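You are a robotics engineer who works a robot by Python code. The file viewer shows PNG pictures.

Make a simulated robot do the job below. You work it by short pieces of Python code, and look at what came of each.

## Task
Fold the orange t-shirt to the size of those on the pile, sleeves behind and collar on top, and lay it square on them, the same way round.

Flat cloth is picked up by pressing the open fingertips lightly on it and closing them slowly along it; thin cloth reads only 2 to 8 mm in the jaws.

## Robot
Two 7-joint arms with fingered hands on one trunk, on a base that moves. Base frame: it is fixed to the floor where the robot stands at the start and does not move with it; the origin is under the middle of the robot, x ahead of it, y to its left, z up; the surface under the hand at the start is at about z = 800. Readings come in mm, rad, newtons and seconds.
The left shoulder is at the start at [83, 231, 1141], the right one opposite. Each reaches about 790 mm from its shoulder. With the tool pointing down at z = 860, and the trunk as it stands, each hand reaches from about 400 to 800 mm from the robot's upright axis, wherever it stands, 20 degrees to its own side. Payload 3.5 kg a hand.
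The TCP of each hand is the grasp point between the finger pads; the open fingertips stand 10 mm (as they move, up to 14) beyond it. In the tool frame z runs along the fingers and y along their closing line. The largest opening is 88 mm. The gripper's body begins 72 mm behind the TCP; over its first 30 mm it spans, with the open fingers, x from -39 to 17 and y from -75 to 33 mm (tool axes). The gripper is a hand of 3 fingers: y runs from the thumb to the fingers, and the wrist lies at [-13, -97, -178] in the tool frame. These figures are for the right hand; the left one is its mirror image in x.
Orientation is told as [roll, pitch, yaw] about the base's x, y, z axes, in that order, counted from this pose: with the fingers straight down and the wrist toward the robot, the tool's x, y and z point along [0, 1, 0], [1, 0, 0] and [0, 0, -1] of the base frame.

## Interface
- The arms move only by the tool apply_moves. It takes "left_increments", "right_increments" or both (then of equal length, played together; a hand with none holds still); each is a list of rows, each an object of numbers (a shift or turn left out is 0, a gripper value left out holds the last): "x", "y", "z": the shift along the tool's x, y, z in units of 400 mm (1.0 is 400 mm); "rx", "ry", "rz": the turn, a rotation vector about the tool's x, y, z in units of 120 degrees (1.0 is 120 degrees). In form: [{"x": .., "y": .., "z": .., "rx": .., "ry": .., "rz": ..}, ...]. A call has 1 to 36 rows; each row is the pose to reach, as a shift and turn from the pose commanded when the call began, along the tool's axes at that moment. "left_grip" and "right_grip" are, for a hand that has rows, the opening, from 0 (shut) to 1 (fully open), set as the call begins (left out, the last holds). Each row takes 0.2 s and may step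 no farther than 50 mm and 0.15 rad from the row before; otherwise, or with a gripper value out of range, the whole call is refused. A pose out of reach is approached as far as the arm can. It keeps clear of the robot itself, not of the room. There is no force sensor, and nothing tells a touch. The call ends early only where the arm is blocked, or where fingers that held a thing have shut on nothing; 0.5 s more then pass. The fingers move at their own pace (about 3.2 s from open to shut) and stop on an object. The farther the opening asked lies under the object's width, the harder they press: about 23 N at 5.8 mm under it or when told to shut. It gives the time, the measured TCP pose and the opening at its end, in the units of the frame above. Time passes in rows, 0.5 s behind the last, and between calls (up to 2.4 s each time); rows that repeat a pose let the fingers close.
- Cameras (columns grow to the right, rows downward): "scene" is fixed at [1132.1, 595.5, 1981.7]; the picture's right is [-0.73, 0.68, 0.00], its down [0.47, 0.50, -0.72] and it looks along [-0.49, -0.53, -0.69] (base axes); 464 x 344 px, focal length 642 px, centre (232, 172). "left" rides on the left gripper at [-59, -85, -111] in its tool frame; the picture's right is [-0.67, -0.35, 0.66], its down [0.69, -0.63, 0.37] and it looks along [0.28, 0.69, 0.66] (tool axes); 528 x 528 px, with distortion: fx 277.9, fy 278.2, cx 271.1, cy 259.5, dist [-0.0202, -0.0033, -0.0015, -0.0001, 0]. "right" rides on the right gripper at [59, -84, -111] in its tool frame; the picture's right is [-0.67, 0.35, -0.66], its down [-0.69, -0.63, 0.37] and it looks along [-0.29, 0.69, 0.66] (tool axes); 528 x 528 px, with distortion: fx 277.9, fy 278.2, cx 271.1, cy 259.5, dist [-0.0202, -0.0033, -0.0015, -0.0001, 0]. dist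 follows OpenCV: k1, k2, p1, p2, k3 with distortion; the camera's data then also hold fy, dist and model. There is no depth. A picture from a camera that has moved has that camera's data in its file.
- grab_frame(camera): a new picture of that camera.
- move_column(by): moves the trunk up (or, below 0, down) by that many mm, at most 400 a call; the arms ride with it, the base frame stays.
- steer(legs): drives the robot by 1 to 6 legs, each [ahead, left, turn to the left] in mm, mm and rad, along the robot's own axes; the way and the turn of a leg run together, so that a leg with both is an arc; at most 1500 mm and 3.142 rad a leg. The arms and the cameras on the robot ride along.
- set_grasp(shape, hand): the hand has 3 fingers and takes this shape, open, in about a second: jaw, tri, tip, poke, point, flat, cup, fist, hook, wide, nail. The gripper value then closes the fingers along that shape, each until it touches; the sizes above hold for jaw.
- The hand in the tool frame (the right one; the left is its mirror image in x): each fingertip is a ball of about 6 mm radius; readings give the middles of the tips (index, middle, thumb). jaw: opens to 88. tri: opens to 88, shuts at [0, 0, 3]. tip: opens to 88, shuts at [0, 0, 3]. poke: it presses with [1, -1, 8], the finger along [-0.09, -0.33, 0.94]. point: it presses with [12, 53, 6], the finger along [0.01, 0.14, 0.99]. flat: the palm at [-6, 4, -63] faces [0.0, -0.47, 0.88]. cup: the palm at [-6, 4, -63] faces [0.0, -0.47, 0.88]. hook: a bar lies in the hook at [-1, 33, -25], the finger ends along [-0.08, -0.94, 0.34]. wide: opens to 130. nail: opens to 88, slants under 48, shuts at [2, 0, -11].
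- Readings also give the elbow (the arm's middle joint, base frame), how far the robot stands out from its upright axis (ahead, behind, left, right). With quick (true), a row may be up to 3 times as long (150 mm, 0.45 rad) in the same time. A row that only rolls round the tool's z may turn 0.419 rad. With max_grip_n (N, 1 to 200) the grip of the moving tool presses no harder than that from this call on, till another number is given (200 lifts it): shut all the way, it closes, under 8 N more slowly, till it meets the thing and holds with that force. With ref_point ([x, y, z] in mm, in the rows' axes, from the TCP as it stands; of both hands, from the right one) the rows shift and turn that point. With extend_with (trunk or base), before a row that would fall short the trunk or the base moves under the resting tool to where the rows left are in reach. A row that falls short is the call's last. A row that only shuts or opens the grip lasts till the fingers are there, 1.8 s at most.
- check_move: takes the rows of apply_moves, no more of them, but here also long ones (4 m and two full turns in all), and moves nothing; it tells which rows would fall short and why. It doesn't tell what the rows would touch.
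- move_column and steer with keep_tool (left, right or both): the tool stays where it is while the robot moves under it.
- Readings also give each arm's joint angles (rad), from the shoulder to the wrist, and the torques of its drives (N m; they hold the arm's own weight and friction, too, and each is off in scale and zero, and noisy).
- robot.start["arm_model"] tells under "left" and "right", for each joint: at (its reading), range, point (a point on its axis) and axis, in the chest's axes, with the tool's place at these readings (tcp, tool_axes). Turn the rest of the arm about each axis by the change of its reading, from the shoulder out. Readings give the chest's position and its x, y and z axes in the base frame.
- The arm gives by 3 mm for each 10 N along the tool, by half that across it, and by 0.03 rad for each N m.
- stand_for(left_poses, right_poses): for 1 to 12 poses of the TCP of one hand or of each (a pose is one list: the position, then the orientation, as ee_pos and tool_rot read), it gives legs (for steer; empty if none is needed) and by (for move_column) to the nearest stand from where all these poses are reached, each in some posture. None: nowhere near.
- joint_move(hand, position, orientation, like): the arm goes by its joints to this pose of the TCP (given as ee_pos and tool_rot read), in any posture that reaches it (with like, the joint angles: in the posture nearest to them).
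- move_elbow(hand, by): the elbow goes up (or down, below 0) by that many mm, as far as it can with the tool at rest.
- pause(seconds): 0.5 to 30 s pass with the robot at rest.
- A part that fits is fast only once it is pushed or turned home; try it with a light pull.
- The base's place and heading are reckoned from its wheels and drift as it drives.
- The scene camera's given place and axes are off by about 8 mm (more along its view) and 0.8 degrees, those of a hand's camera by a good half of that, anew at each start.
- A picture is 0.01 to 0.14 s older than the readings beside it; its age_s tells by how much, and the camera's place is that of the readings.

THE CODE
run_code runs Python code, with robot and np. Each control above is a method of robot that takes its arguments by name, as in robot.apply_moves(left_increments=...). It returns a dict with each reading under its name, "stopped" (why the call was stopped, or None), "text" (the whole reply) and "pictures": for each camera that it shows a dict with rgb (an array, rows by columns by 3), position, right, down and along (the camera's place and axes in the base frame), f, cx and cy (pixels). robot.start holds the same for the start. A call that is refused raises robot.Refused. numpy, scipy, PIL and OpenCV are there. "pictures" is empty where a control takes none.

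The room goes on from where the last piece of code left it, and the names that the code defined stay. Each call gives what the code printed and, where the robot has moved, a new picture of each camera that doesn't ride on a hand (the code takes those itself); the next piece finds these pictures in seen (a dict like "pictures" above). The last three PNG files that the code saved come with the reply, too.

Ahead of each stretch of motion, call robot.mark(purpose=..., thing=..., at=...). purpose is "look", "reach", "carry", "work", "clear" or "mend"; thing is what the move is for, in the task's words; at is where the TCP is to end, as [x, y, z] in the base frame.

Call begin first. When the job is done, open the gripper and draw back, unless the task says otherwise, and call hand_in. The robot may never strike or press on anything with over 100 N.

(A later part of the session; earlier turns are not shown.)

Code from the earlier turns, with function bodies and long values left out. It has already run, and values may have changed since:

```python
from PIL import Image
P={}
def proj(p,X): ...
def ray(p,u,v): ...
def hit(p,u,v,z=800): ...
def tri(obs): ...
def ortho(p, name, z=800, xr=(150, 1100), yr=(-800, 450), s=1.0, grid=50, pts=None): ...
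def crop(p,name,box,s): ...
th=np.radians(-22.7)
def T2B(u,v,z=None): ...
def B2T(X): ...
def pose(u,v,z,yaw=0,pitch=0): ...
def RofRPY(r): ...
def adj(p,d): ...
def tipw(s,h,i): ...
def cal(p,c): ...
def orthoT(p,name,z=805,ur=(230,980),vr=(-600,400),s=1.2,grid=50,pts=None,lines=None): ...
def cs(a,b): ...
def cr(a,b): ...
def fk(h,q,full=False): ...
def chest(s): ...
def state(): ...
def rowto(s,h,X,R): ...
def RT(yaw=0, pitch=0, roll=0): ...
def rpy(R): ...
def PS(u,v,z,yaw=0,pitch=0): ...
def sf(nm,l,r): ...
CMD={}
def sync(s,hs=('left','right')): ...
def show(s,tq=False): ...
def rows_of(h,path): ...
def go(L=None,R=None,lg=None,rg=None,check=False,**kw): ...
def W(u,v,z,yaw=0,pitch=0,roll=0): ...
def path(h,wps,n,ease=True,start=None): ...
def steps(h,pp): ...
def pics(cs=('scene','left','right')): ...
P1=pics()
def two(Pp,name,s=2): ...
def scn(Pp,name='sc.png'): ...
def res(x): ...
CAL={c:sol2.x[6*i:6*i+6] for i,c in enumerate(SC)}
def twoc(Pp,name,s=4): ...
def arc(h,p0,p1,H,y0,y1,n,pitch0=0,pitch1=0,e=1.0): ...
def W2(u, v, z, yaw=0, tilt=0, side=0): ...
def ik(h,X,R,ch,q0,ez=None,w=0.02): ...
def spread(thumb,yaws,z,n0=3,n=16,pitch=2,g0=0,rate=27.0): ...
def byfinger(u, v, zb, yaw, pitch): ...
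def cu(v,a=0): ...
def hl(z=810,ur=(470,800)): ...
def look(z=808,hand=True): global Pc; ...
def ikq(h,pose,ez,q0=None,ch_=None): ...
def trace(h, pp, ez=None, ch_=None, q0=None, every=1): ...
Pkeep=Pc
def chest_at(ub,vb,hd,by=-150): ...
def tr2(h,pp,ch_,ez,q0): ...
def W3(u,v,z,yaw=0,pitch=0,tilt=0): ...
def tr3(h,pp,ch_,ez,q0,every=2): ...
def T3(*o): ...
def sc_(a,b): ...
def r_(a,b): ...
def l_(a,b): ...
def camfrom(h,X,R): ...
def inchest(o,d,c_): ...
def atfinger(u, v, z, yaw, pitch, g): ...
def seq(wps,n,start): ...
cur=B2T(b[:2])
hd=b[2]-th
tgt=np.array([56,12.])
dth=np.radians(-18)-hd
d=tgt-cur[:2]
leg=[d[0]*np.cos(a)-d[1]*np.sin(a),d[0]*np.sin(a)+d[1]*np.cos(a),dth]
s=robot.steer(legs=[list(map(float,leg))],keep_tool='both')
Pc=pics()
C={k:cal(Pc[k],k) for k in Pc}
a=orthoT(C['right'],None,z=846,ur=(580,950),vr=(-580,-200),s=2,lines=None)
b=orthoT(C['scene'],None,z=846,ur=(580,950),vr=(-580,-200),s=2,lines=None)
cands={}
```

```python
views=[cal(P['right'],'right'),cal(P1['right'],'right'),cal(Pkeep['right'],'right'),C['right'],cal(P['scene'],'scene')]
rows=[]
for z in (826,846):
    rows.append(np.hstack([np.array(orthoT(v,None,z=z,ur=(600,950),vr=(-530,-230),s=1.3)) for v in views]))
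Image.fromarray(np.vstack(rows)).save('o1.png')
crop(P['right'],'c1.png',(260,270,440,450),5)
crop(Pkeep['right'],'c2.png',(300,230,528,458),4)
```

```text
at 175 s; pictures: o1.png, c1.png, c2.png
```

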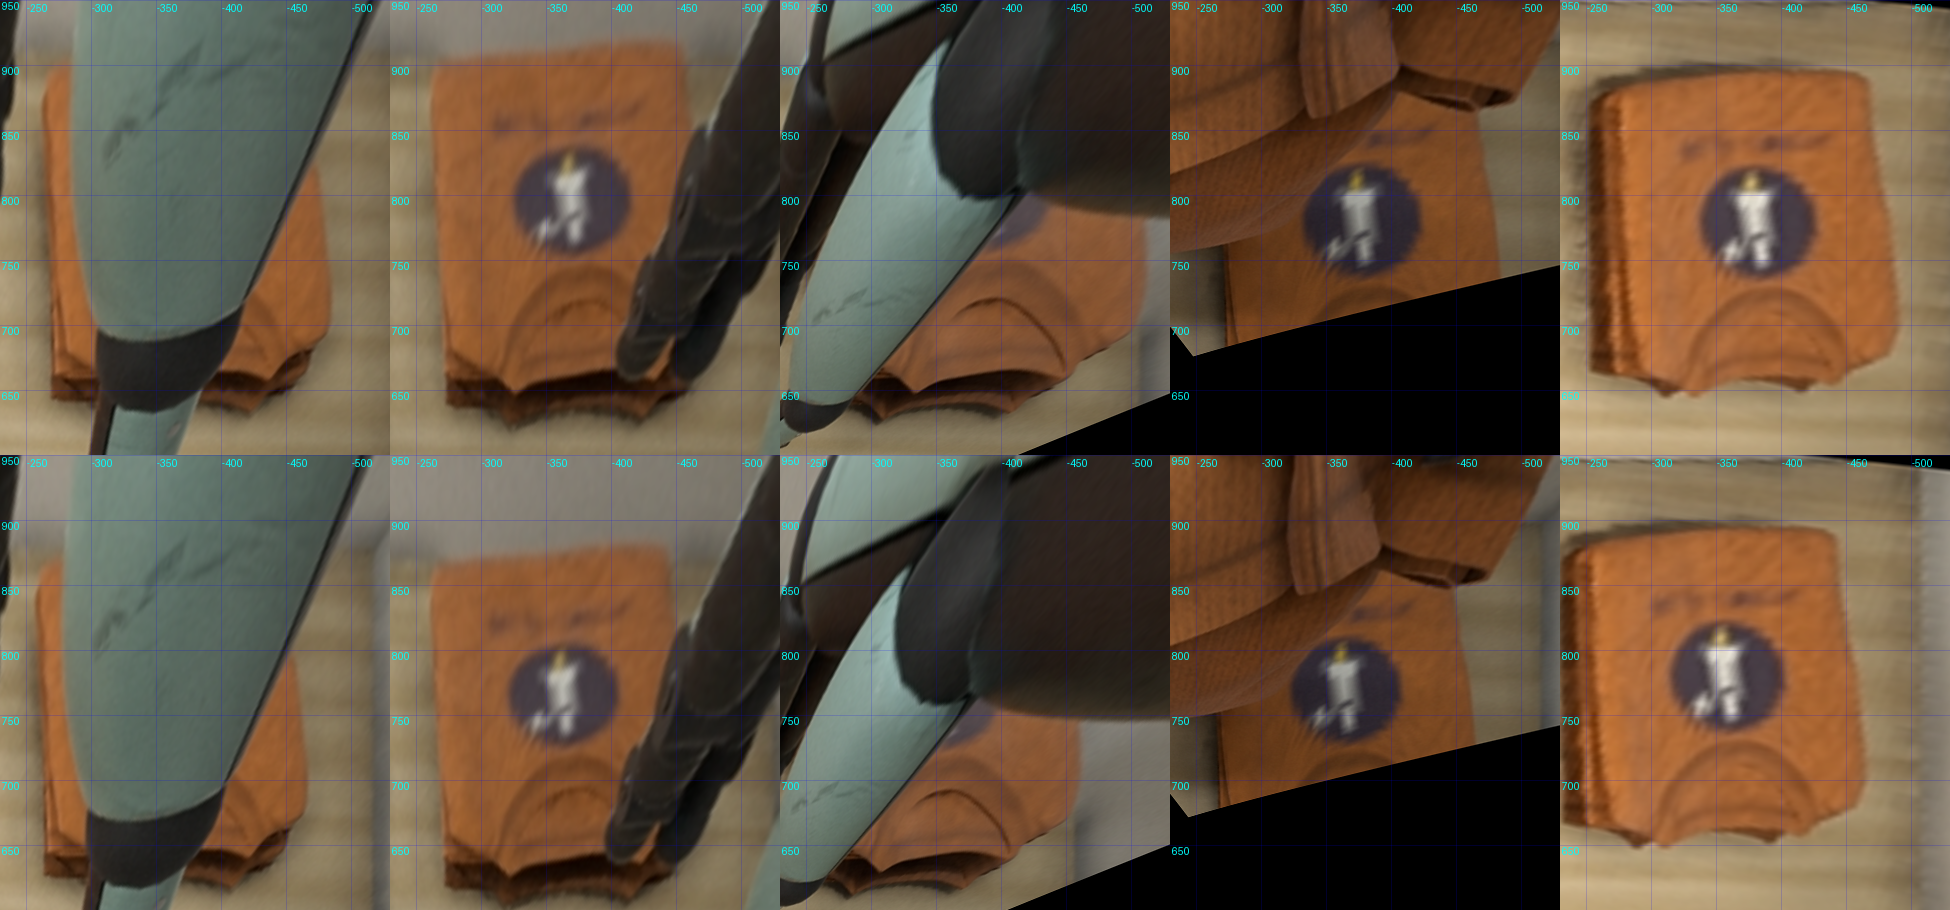

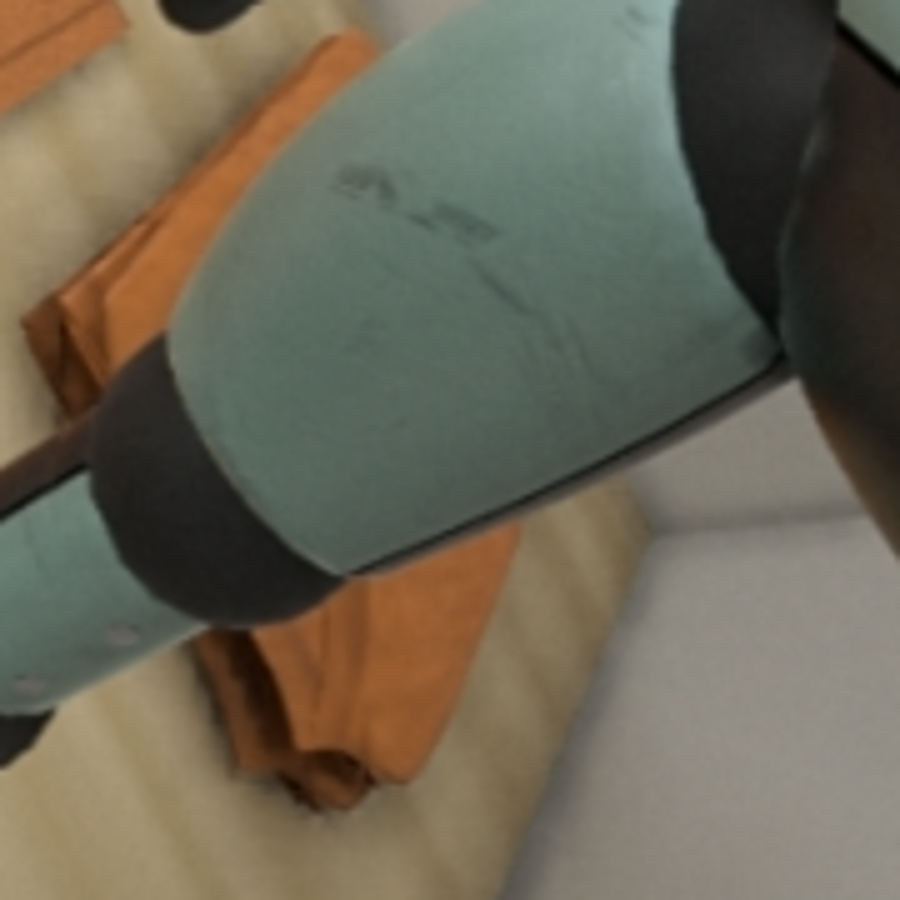

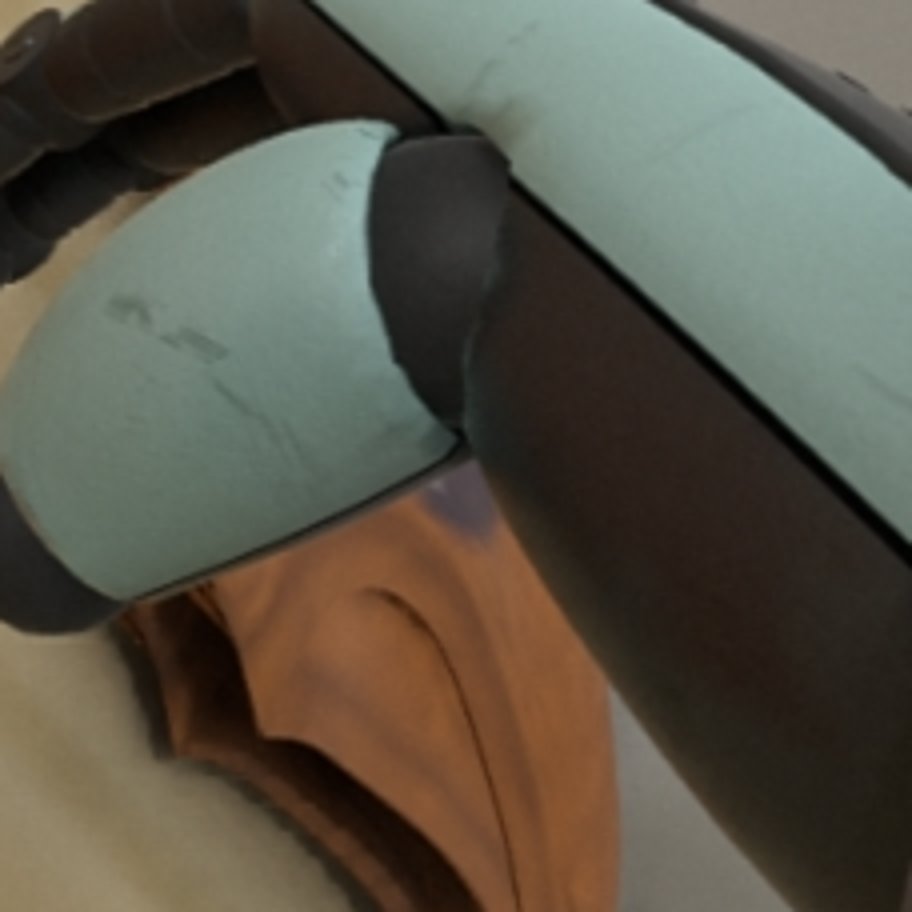

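```python
ch=chest(s)
Lp=path('left',[W(790,-215,1058,-19,34),W(848,-277,1050,-22,43),W(858,-285,1034,-22,44)],14)
Rp=path('right',[W(798,-362,1058,-6,34),W(856,-424,1050,-8,42),W(866,-432,1034,-8,43)],14)
print(steps('left',Lp),steps('right',Rp))
for ez in (1122,1085): trace('left',Lp,ez=ez,ch_=ch)
for ez in (1075,1050): trace('right',Rp,ez=ez,ch_=ch)
o=go(Lp,Rp,check=True)
```

```text
(np.float64(21.7), 0.039) (np.float64(21.8), 0.034)
left max err 10.4 least margin 0.03 joint 3 row 11 elbow v 19.0 218.0 z 1115.0 end q [ 2.7   0.3  -2.54  0.83  1.49 -0.53  1.78]
left max err 0 least margin 0.42 joint 1 row 13 elbow v 28.0 209.0 z 1085.0 end q [ 2.55  0.37 -2.13  0.72  1.33 -0.7   1.61]
right max err 0 least margin 0.37 joint 3 row 13 elbow v -440.0 -381.0 z 1075.0 end q [ 2.44  0.74 -2.19  0.66  2.06 -0.23  0.47]
right max err 0 least margin 0.63 joint 4 row 13 elbow v -443.0 -399.0 z 1050.0 end q [ 2.3   0.79 -1.71  0.67  1.59 -0.4   0.61]
check: every row is in reach
at 175 s; pictures: scene
```

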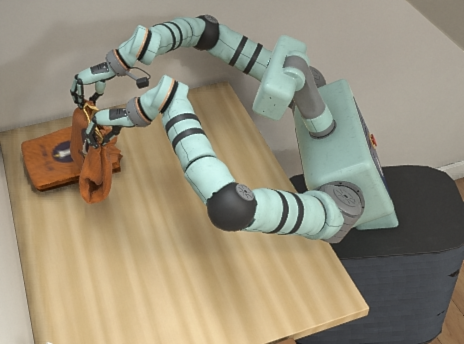

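```python
robot.mark(purpose='carry',thing='folded orange t-shirt',at=list(map(float,Lp[-1][0])))
s=go(Lp,Rp)
show(s)
Pc=pics();two(Pc,'h2.png',1.6);crop(Pc['scene'],'c1.png',(0,60,160,220),6)
orthoT(cal(Pc['scene'],'scene'),'o1.png',z=846,ur=(580,950),vr=(-580,-200),s=2.5,lines=None)
```

```text
t 178.7 stopped None
left T [ 858.3 -286.8 1033.6] rpy [  0.3 -43.9 -22.2] err [ 0.3 -1.8 -0.4] gap 1.8 elbow [ 534.   45. 1048.] q [2.346, 0.433, -1.491, 0.742, 0.962, -0.944, 1.457]
right T [ 866.  -433.9 1033. ] rpy [ -0.3 -43.1  -7.8] err [ 0.  -1.9 -1. ] gap 0.0 elbow [ 394. -409. 1012.] q [2.103, 0.773, -1.066, 0.695, 1.204, -0.632, 0.562]
base [58.8  9. ] -17.9 chest [158. -21. 942.] 25.3 out [920.0, 260.0, 300.0, 360.0] [-47.0, 408.0]
at 180 s; pictures: scene, h2.png, c1.png, o1.png
```

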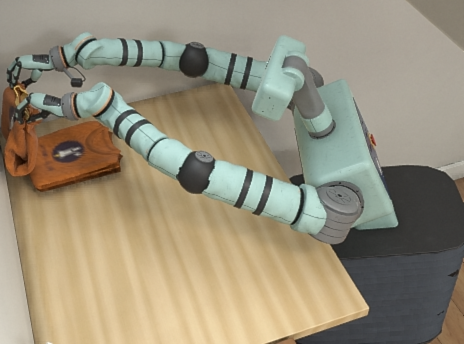

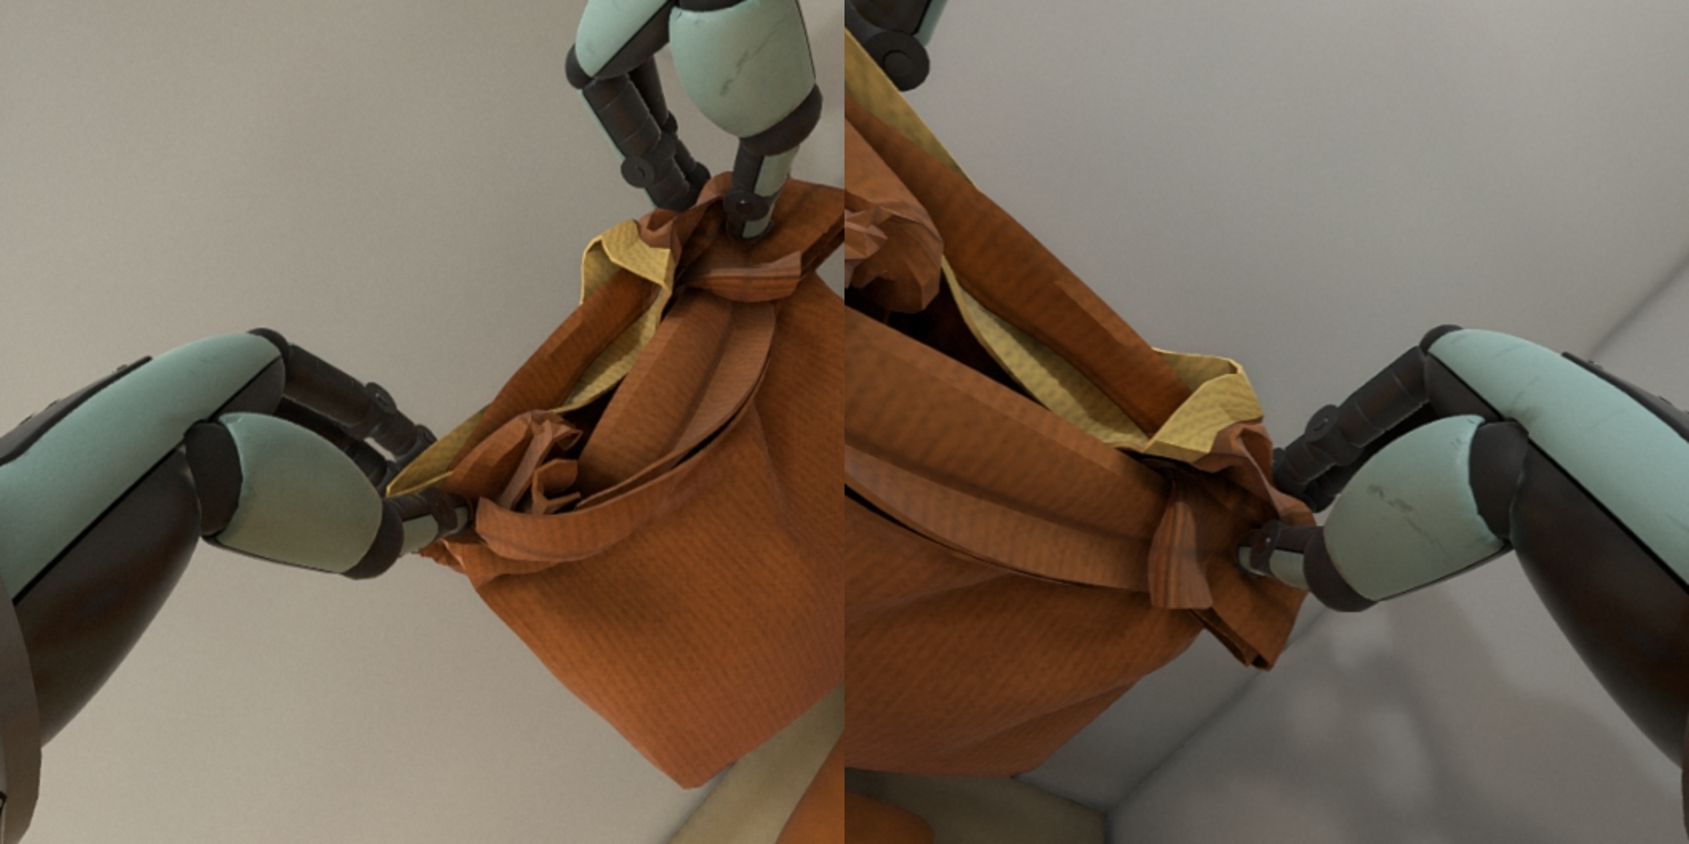

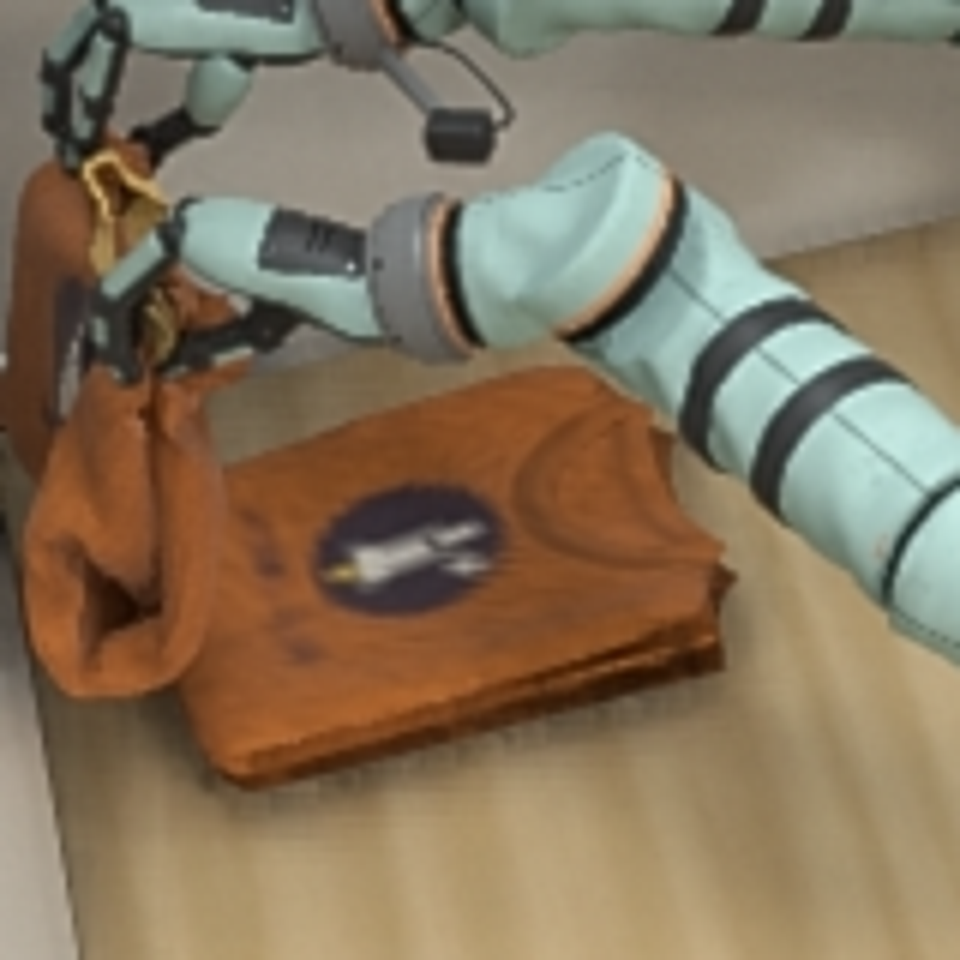

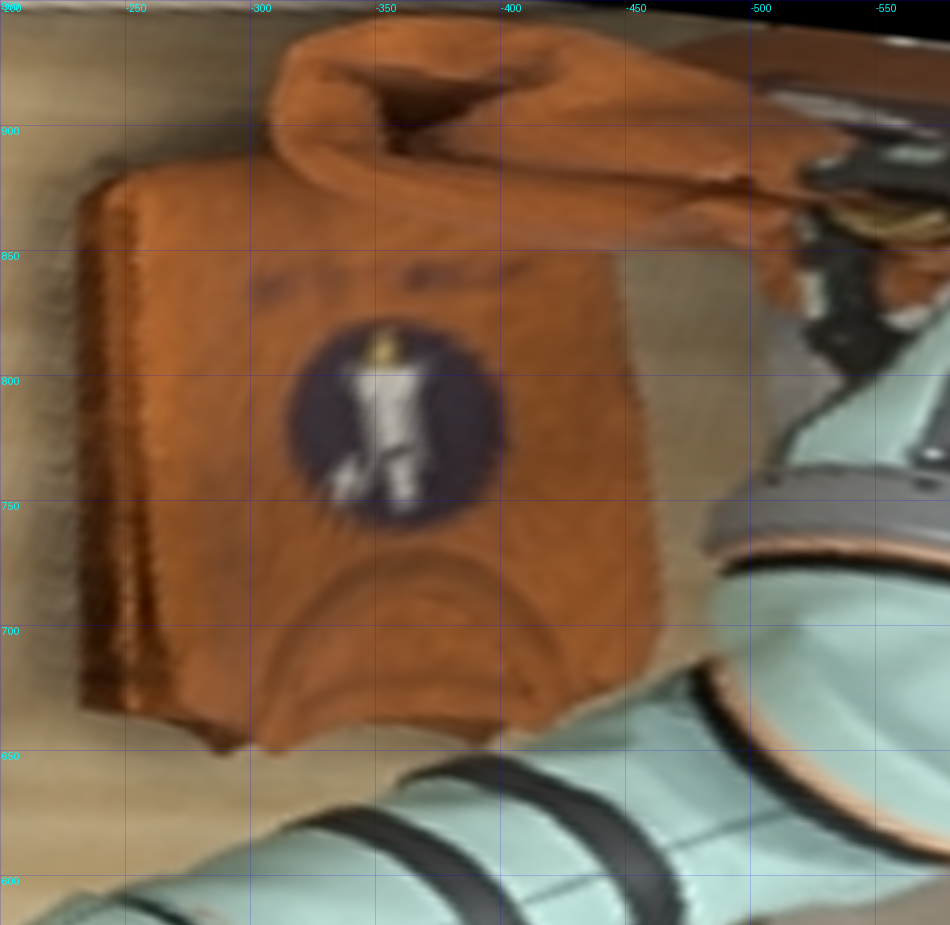

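```python
Pc=pics();C={k:cal(Pc[k],k) for k in Pc}
print(T3((C['left'],690/1.6,788/1.6),(C['scene'],140/6,60+692/6)))
for z in (860,870,880,890):
    print(z,B2T(hit(C['left'],690/1.6,788/1.6,z)).round(),B2T(hit(C['left'],844/1.6,695/1.6,z)).round(),B2T(hit(C['right'],175/1.6,775/1.6,z)).round(),B2T(hit(C['right'],2,770/1.6,z)).round(),B2T(hit(C['scene'],140/6,60+692/6,z)).round())
for z in (835,846):
    print('pile',z,B2T(hit(C['right'],88/1.6,825/1.6,z)).round(),B2T(hit(C['right'],2,790/1.6,z)).round(),B2T(hit(C['left'],778/1.6,840/1.6,z)).round(),B2T(hit(C['left'],842/1.6,757/1.6,z)).round())
a=orthoT(C['left'],None,z=860,ur=(780,1000),vr=(-520,-200),s=2.5);b=orthoT(C['right'],None,z=860,ur=(780,1000),vr=(-520,-200),s=2.5)
Image.fromarray(np.hstack([np.array(a),np.array(b)])).save('o1.png')
crop(Pc['scene'],'c1.png',(0,60,160,220),6)
```

```text
(array([ 898., -274.,  870.]), [4.4, 4.4])
860 [ 903. -271.  860.] [ 877. -342.  860.] [ 899. -469.  860.] [ 879. -405.  860.] [ 902. -290.  860.]
870 [ 893. -272.  870.] [ 869. -339.  870.] [ 890. -464.  870.] [ 872. -402.  870.] [ 901. -279.  870.]
880 [ 883. -273.  880.] [ 860. -337.  880.] [ 882. -458.  880.] [ 865. -400.  880.] [ 901. -268.  880.]
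890 [ 873. -274.  890.] [ 851. -334.  890.] [ 874. -452.  890.] [ 858. -397.  890.] [ 900. -256.  890.]
pile 835 [ 887. -450.  835.] [ 890. -414.  835.] [ 884. -282.  835.] [ 884. -325.  835.]
pile 846 [ 880. -446.  846.] [ 882. -411.  846.] [ 875. -282.  846.] [ 876. -323.  846.]
at 180 s; pictures: o1.png, c1.png
```

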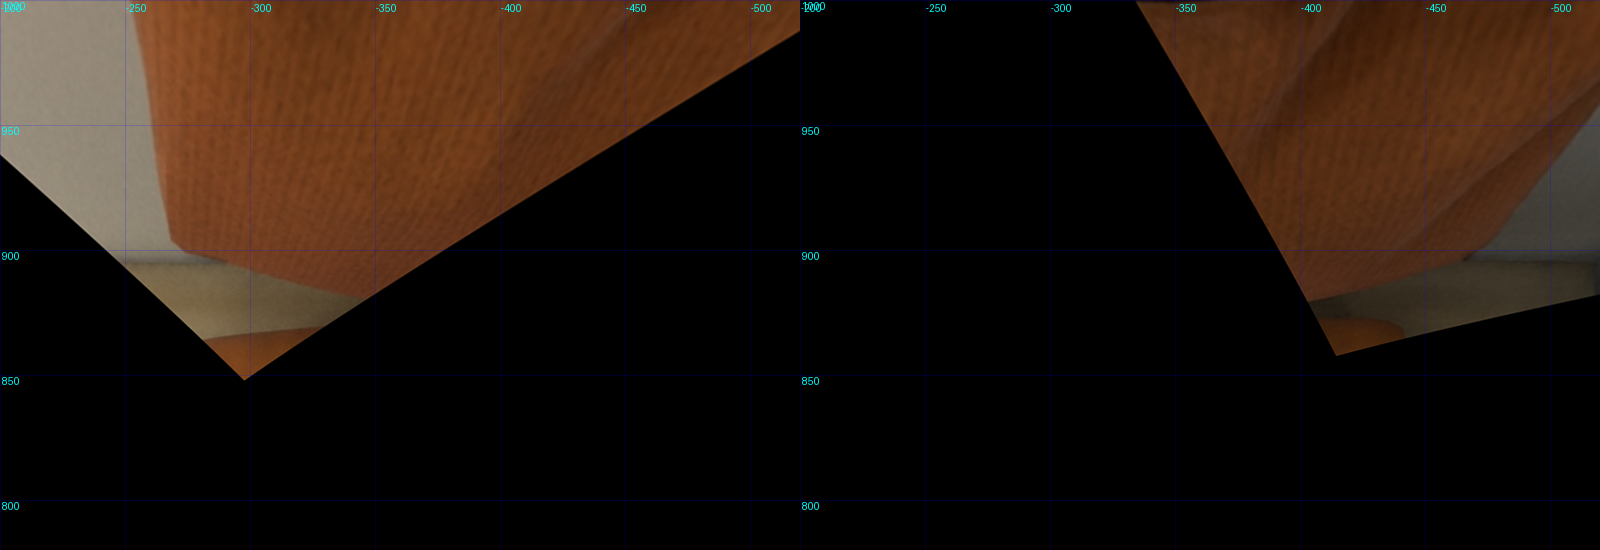

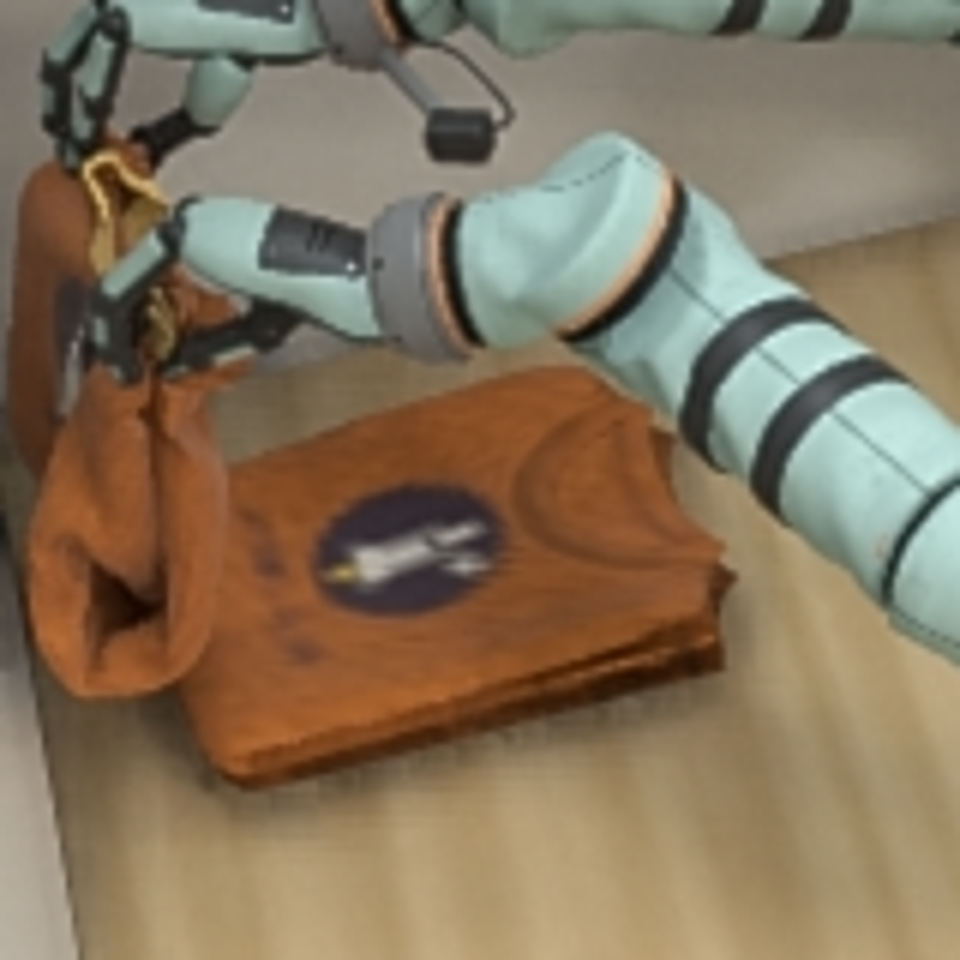

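```python
ch=chest(s)
q0=s['right_joint angles']
for yaw,pit in ((-5,10),(-5,0),(-15,5),(-22,5),(-15,-5)):
    for ez in (990,1030,1070):
        pp=path('right',[W(835,-428,1008,-10,38),W(785,-432,945,(yaw-10)/2,22),W(723,-438,868,yaw,pit)],8)
        q,o=tr2('right',pp,ch,ez,q0);print(yaw,pit,ez,o[3],o[-1],q.round(2))
q0=s['left_joint angles']
for yaw,pit in ((-15,10),(-8,5),(0,5),(-15,0)):
    for ez in (1010,1050):
        pp=path('left',[W(828,-281,1008,-20,38),W(780,-285,945,(yaw-20)/2,22),W(719,-290,868,yaw,pit)],8)
        q,o=tr2('left',pp,ch,ez,q0);print('L',yaw,pit,ez,o[3],o[-1],q.round(2))
```

```text
-5 10 990 (0.0, 0.99, 1, [361, -467, 990]) (0.0, 1.03, 1, [318, -503, 990]) [ 1.94  1.17 -1.24  1.36  1.63 -1.1   0.81]
-5 10 1030 (0.0, 0.81, 1, [350, -465, 1030]) (0.0, 0.81, 1, [314, -496, 1030]) [ 2.16  1.19 -1.61  1.36  1.72 -0.91  0.79]
-5 10 1070 (0.0, 0.6, 1, [345, -450, 1070]) (0.0, 0.58, 3, [315, -477, 1070]) [ 2.39  1.15 -1.99  1.36  1.86 -0.71  0.73]
-5 0 990 (0.0, 0.99, 1, [358, -469, 990]) (0.0, 1.0, 1, [346, -481, 990]) [ 1.97  1.05 -1.19  1.15  1.81 -1.36  0.74]
-5 0 1030 (0.0, 0.81, 1, [348, -467, 1030]) (0.0, 0.8, 1, [340, -474, 1030]) [ 2.17  1.08 -1.58  1.15  1.98 -1.15  0.67]
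-5 0 1070 (0.0, 0.6, 1, [343, -452, 1070]) (0.0, 0.57, 3, [339, -456, 1070]) [ 2.38  1.04 -1.99  1.15  2.2  -0.94  0.55]
-15 5 990 (0.0, 0.99, 1, [363, -464, 990]) (0.0, 1.01, 1, [336, -490, 990]) [ 1.96  1.09 -1.21  1.3   1.62 -1.33  1.05]
-15 5 1030 (0.0, 0.81, 1, [353, -462, 1030]) (0.0, 0.8, 1, [331, -483, 1030]) [ 2.16  1.12 -1.57  1.3   1.72 -1.13  1.03]
-15 5 1070 (0.0, 0.6, 1, [347, -448, 1070]) (0.0, 0.59, 1, [329, -465, 1070]) [ 2.38  1.09 -1.95  1.3   1.86 -0.93  0.98]
-22 5 990 (0.0, 0.98, 1, [366, -461, 990]) (0.0, 1.0, 1, [342, -485, 990]) [ 1.97  1.07 -1.21  1.31  1.57 -1.42  1.23]
-22 5 1030 (0.0, 0.8, 1, [356, -459, 1030]) (0.0, 0.8, 1, [336, -478, 1030]) [ 2.16  1.1  -1.56  1.31  1.67 -1.23  1.22]
-22 5 1070 (0.0, 0.6, 1, [349, -445, 1070]) (0.0, 0.59, 1, [334, -461, 1070]) [ 2.38  1.07 -1.93  1.31  1.79 -1.02  1.18]
-15 -5 990 (0.0, 0.99, 1, [359, -468, 990]) (0.0, 0.98, 1, [363, -464, 990]) [ 1.99  0.97 -1.16  1.06  1.8  -1.54  0.95]
-15 -5 1030 (0.0, 0.81, 1, [350, -465, 1030]) (0.0, 0.79, 1, [357, -459, 1030]) [ 2.18  1.01 -1.56  1.06  1.98 -1.33  0.89]
-15 -5 1070 (0.0, 0.6, 1, [344, -451, 1070]) (0.0, 0.57, 3, [355, -439, 1070]) [ 2.39  0.97 -2.    1.06  2.22 -1.11  0.77]
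L -15 10 1010 (0.0, 0.77, 1, [550, 43, 1010]) (0.0, 0.74, 1, [547, 37, 1010]) [ 2.23  0.39 -1.39  1.08  1.49 -1.6   1.78]
L -15 10 1050 (0.0, 0.61, 1, [539, 46, 1050]) (0.0, 0.58, 1, [532, 33, 1050]) [ 2.39  0.4  -1.7   1.08  1.66 -1.39  1.78]
L -8 5 1010 (0.0, 0.76, 1, [546, 35, 1010]) (0.0, 0.71, 2, [533, 14, 1010]) [ 2.25  0.31 -1.37  0.9   1.6  -1.7   1.8 ]
L -8 5 1050 (0.0, 0.6, 1, [535, 38, 1050]) (0.0, 0.55, 1, [516, 9, 1050]) [ 2.42  0.31 -1.76  0.9   1.87 -1.47  1.77]
L 0 5 1010 (0.0, 0.75, 2, [540, 26, 1010]) (0.0, 0.63, 2, [519, -5, 1010]) [ 2.27  0.23 -1.4   0.78  1.65 -1.78  1.92]
L 0 5 1050 (0.0, 0.59, 1, [529, 29, 1050]) (0.0, 0.51, 1, [499, -11, 1050]) [ 2.45  0.22 -1.87  0.78  2.   -1.52  1.86]
L -15 0 1010 (0.0, 0.76, 1, [550, 42, 1010]) (0.0, 0.72, 2, [534, 16, 1010]) [ 2.24  0.32 -1.34  0.84  1.68 -1.64  1.59]
L -15 0 1050 (0.0, 0.61, 1, [539, 45, 1050]) (0.0, 0.55, 1, [518, 13, 1050]) [ 2.41  0.32 -1.76  0.84  1.98 -1.39  1.53]
at 180 s; pictures: none, as the robot has not moved
```

```python
Lp=path('left',[W(832,-278,1008,-19,37),W(806,-281,978,-16,29),W(778,-285,944,-13,20)],9)
Rp=path('right',[W(840,-425,1008,-8,34),W(813,-428,978,-9,24),W(784,-432,944,-10,13)],9)
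print(steps('left',Lp),steps('right',Rp))
trace('left',Lp,ch_=ch);trace('right',Rp,ch_=ch)
o=go(Lp,Rp,check=True)
robot.mark(purpose='carry',thing='folded orange t-shirt onto the pile',at=list(map(float,Lp[-1][0])))
s=go(Lp,Rp)
show(s)
def lookp(z=860):
    global Pc,C
    Pc=pics();C={k:cal(Pc[k],k) for k in Pc};two(Pc,'h2.png',1.6);crop(Pc['scene'],'c1.png',(0,70,170,220),6)
    orthoT(C['scene'],'o1.png',z=z,ur=(560,950),vr=(-560,-180),s=2.5,lines=None)
lookp(846)
```

```text
(np.float64(16.6), 0.062) (np.float64(16.9), 0.073)
left max err 0 least margin 0.6 joint 1 row 7 elbow v 28.0 52.0 z 1048.0 end q [ 2.37  0.38 -1.54  0.86  1.47 -1.41  1.63]
right max err 0 least margin 0.7 joint 4 row 0 elbow v -444.0 -414.0 z 1012.0 end q [ 2.09  0.91 -1.16  0.93  1.63 -1.23  0.74]
check: every row is in reach
t 182.8 stopped None
left T [ 777.5 -286.8  943.6] rpy [  0.  -20.2 -12.9] err [-0.5 -1.8 -0.4] gap 1.6 elbow [ 529.   31. 1041.] q [2.33, 0.379, -1.429, 0.873, 1.4, -1.475, 1.632]
right T [ 782.9 -433.9  943.8] rpy [ -0.1 -13.   -9.8] err [-1.1 -1.9 -0.2] gap 0.0 elbow [ 370. -445. 1010.] q [2.068, 0.915, -1.108, 0.944, 1.602, -1.262, 0.747]
base [58.8  9. ] -17.9 chest [157. -21. 942.] 25.3 out [860.0, 260.0, 300.0, 410.0] [-47.0, 408.0]
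at 185 s; pictures: scene, h2.png, c1.png, o1.png
```

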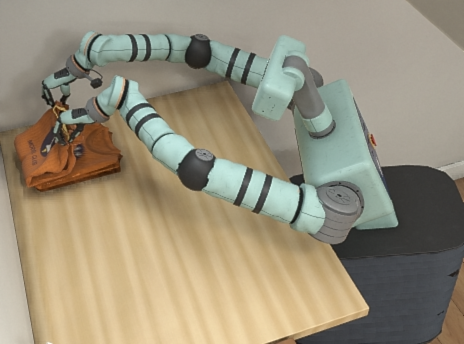

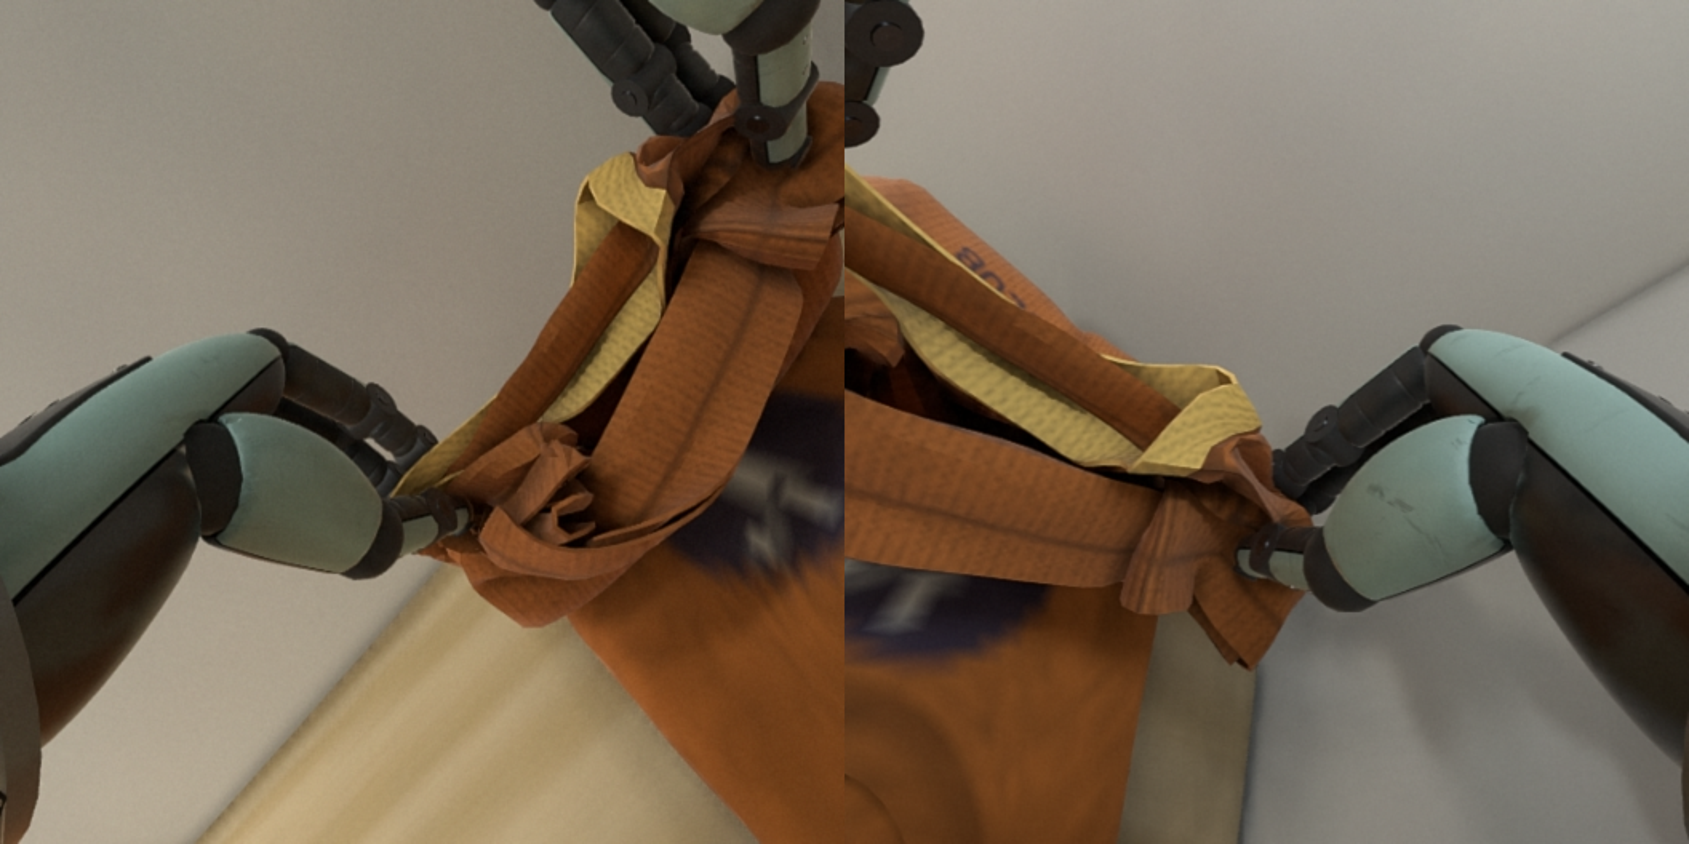

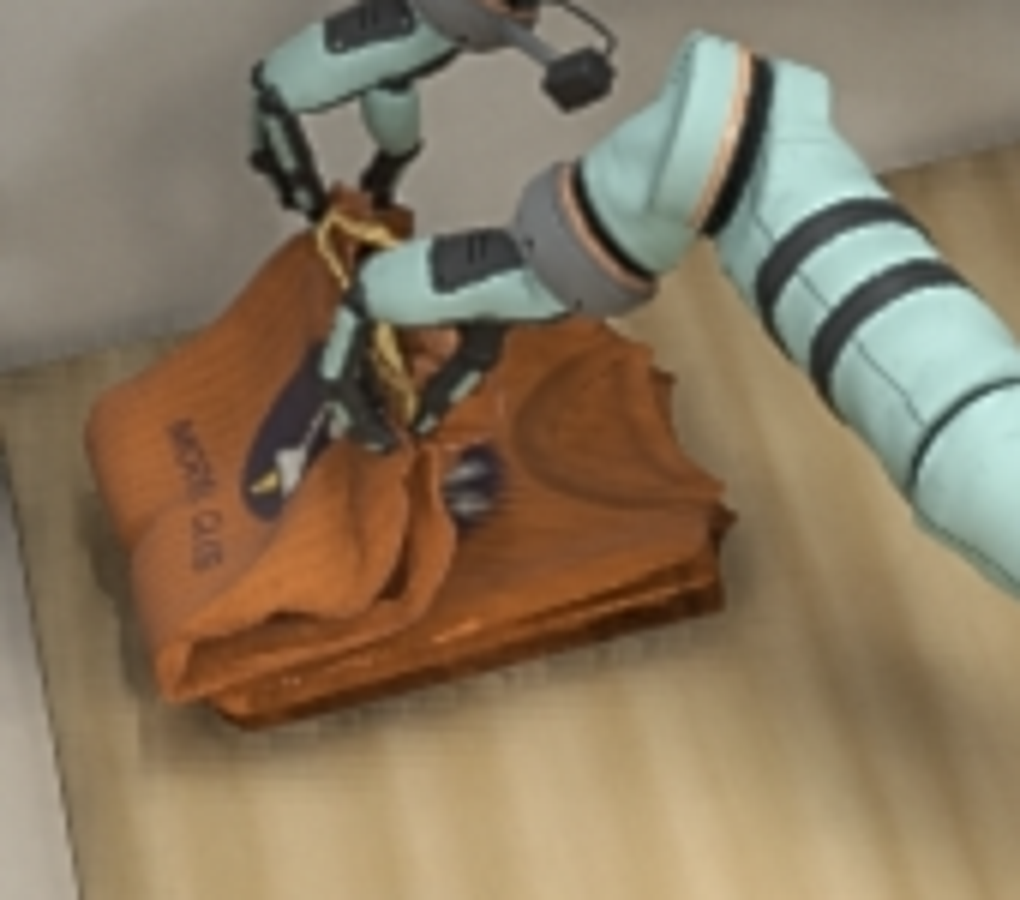

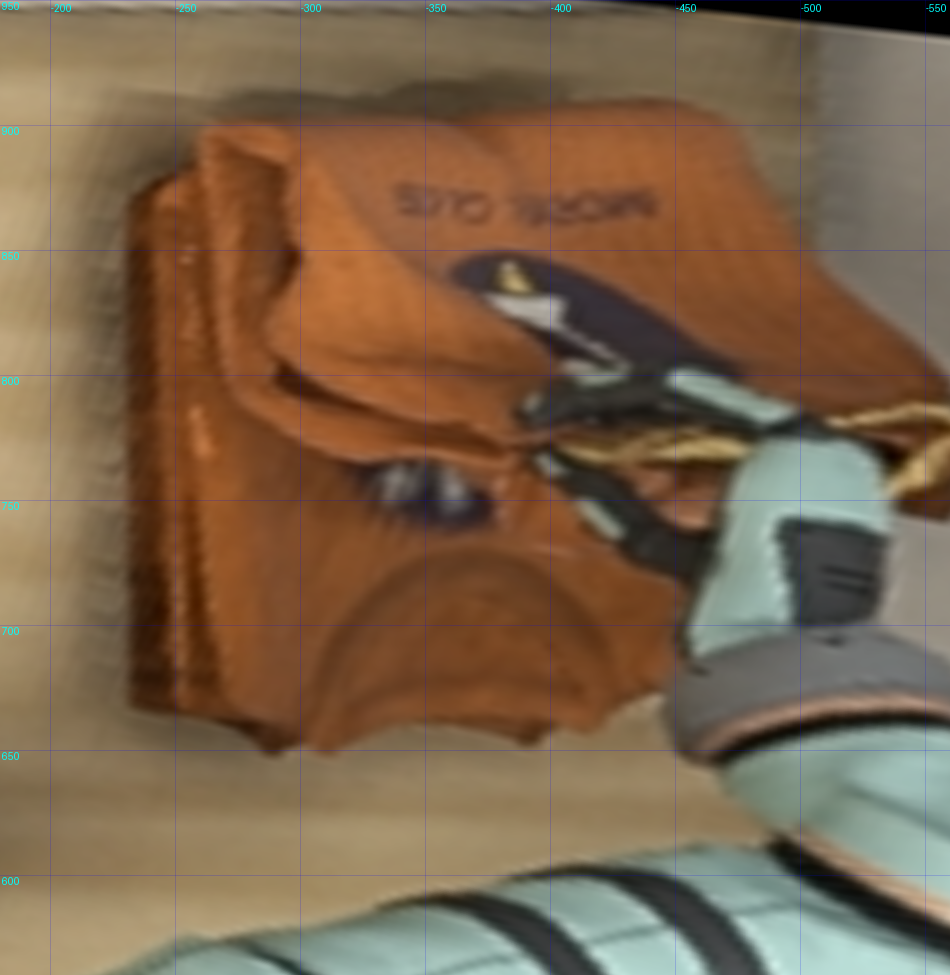

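```python
ch=chest(s)
Lp=path('left',[W(745,-287,912,-11,12),W(722,-289,888,-9,6),W(707,-290,874,-8,3)],8)
Rp=path('right',[W(751,-434,912,-11,3),W(728,-436,888,-12,-3),W(713,-437,874,-12,-7)],8)
print(steps('left',Lp),steps('right',Rp))
trace('left',Lp,ch_=ch);trace('right',Rp,ez=1000,ch_=ch)
o=go(Lp,Rp,check=True)
robot.mark(purpose='carry',thing='folded orange t-shirt onto the pile',at=list(map(float,Lp[-1][0])))
s=go(Lp,Rp)
show(s,True)
lookp(846)
```

```text
(np.float64(15.4), 0.051) (np.float64(16.3), 0.055)
left max err 0 least margin 0.6 joint 1 row 5 elbow v 13.0 27.0 z 1041.0 end q [ 2.37  0.32 -1.6   0.91  1.82 -1.6   1.8 ]
right max err 0 least margin 0.9 joint 4 row 0 elbow v -466.0 -444.0 z 1000.0 end q [ 2.03  1.   -1.21  1.06  1.89 -1.55  0.89]
check: every row is in reach
t 189.8 stopped None
left T [ 706.6 -290.9  873.8] rpy [ 0.1 -3.  -8.1] err [-0.4 -0.9 -0.2] gap 1.6 elbow [ 526.   16. 1021.] q [2.271, 0.314, -1.379, 0.92, 1.676, -1.738, 1.826]
   tq [11.91, 4.54, 5.86, -0.58, -0.38, -0.07, 0.06] tips [[-5.2, 8.7, 3.3], [9.8, 4.8, 3.4], [-2.9, -5.8, 1.8]]
right T [ 711.9 -438.4  873.7] rpy [  0.1   7.2 -11.8] err [-1.1 -1.4 -0.3] gap 0.0 elbow [ 353. -466. 1000.] q [2.009, 0.995, -1.175, 1.065, 1.88, -1.578, 0.897]
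   tq [15.4, 3.96, 4.45, -0.27, 0.04, 0.01, -0.03] tips [[5.7, -0.7, 3.5], [-10.3, 1.7, 3.9], [-3.7, -15.5, 2.6]]
base [58.8  9. ] -17.9 chest [156. -21. 944.] 25.2 out [810.0, 260.0, 300.0, 430.0] [-47.0, 408.0]
at 192 s; pictures: scene, h2.png, c1.png, o1.png
```

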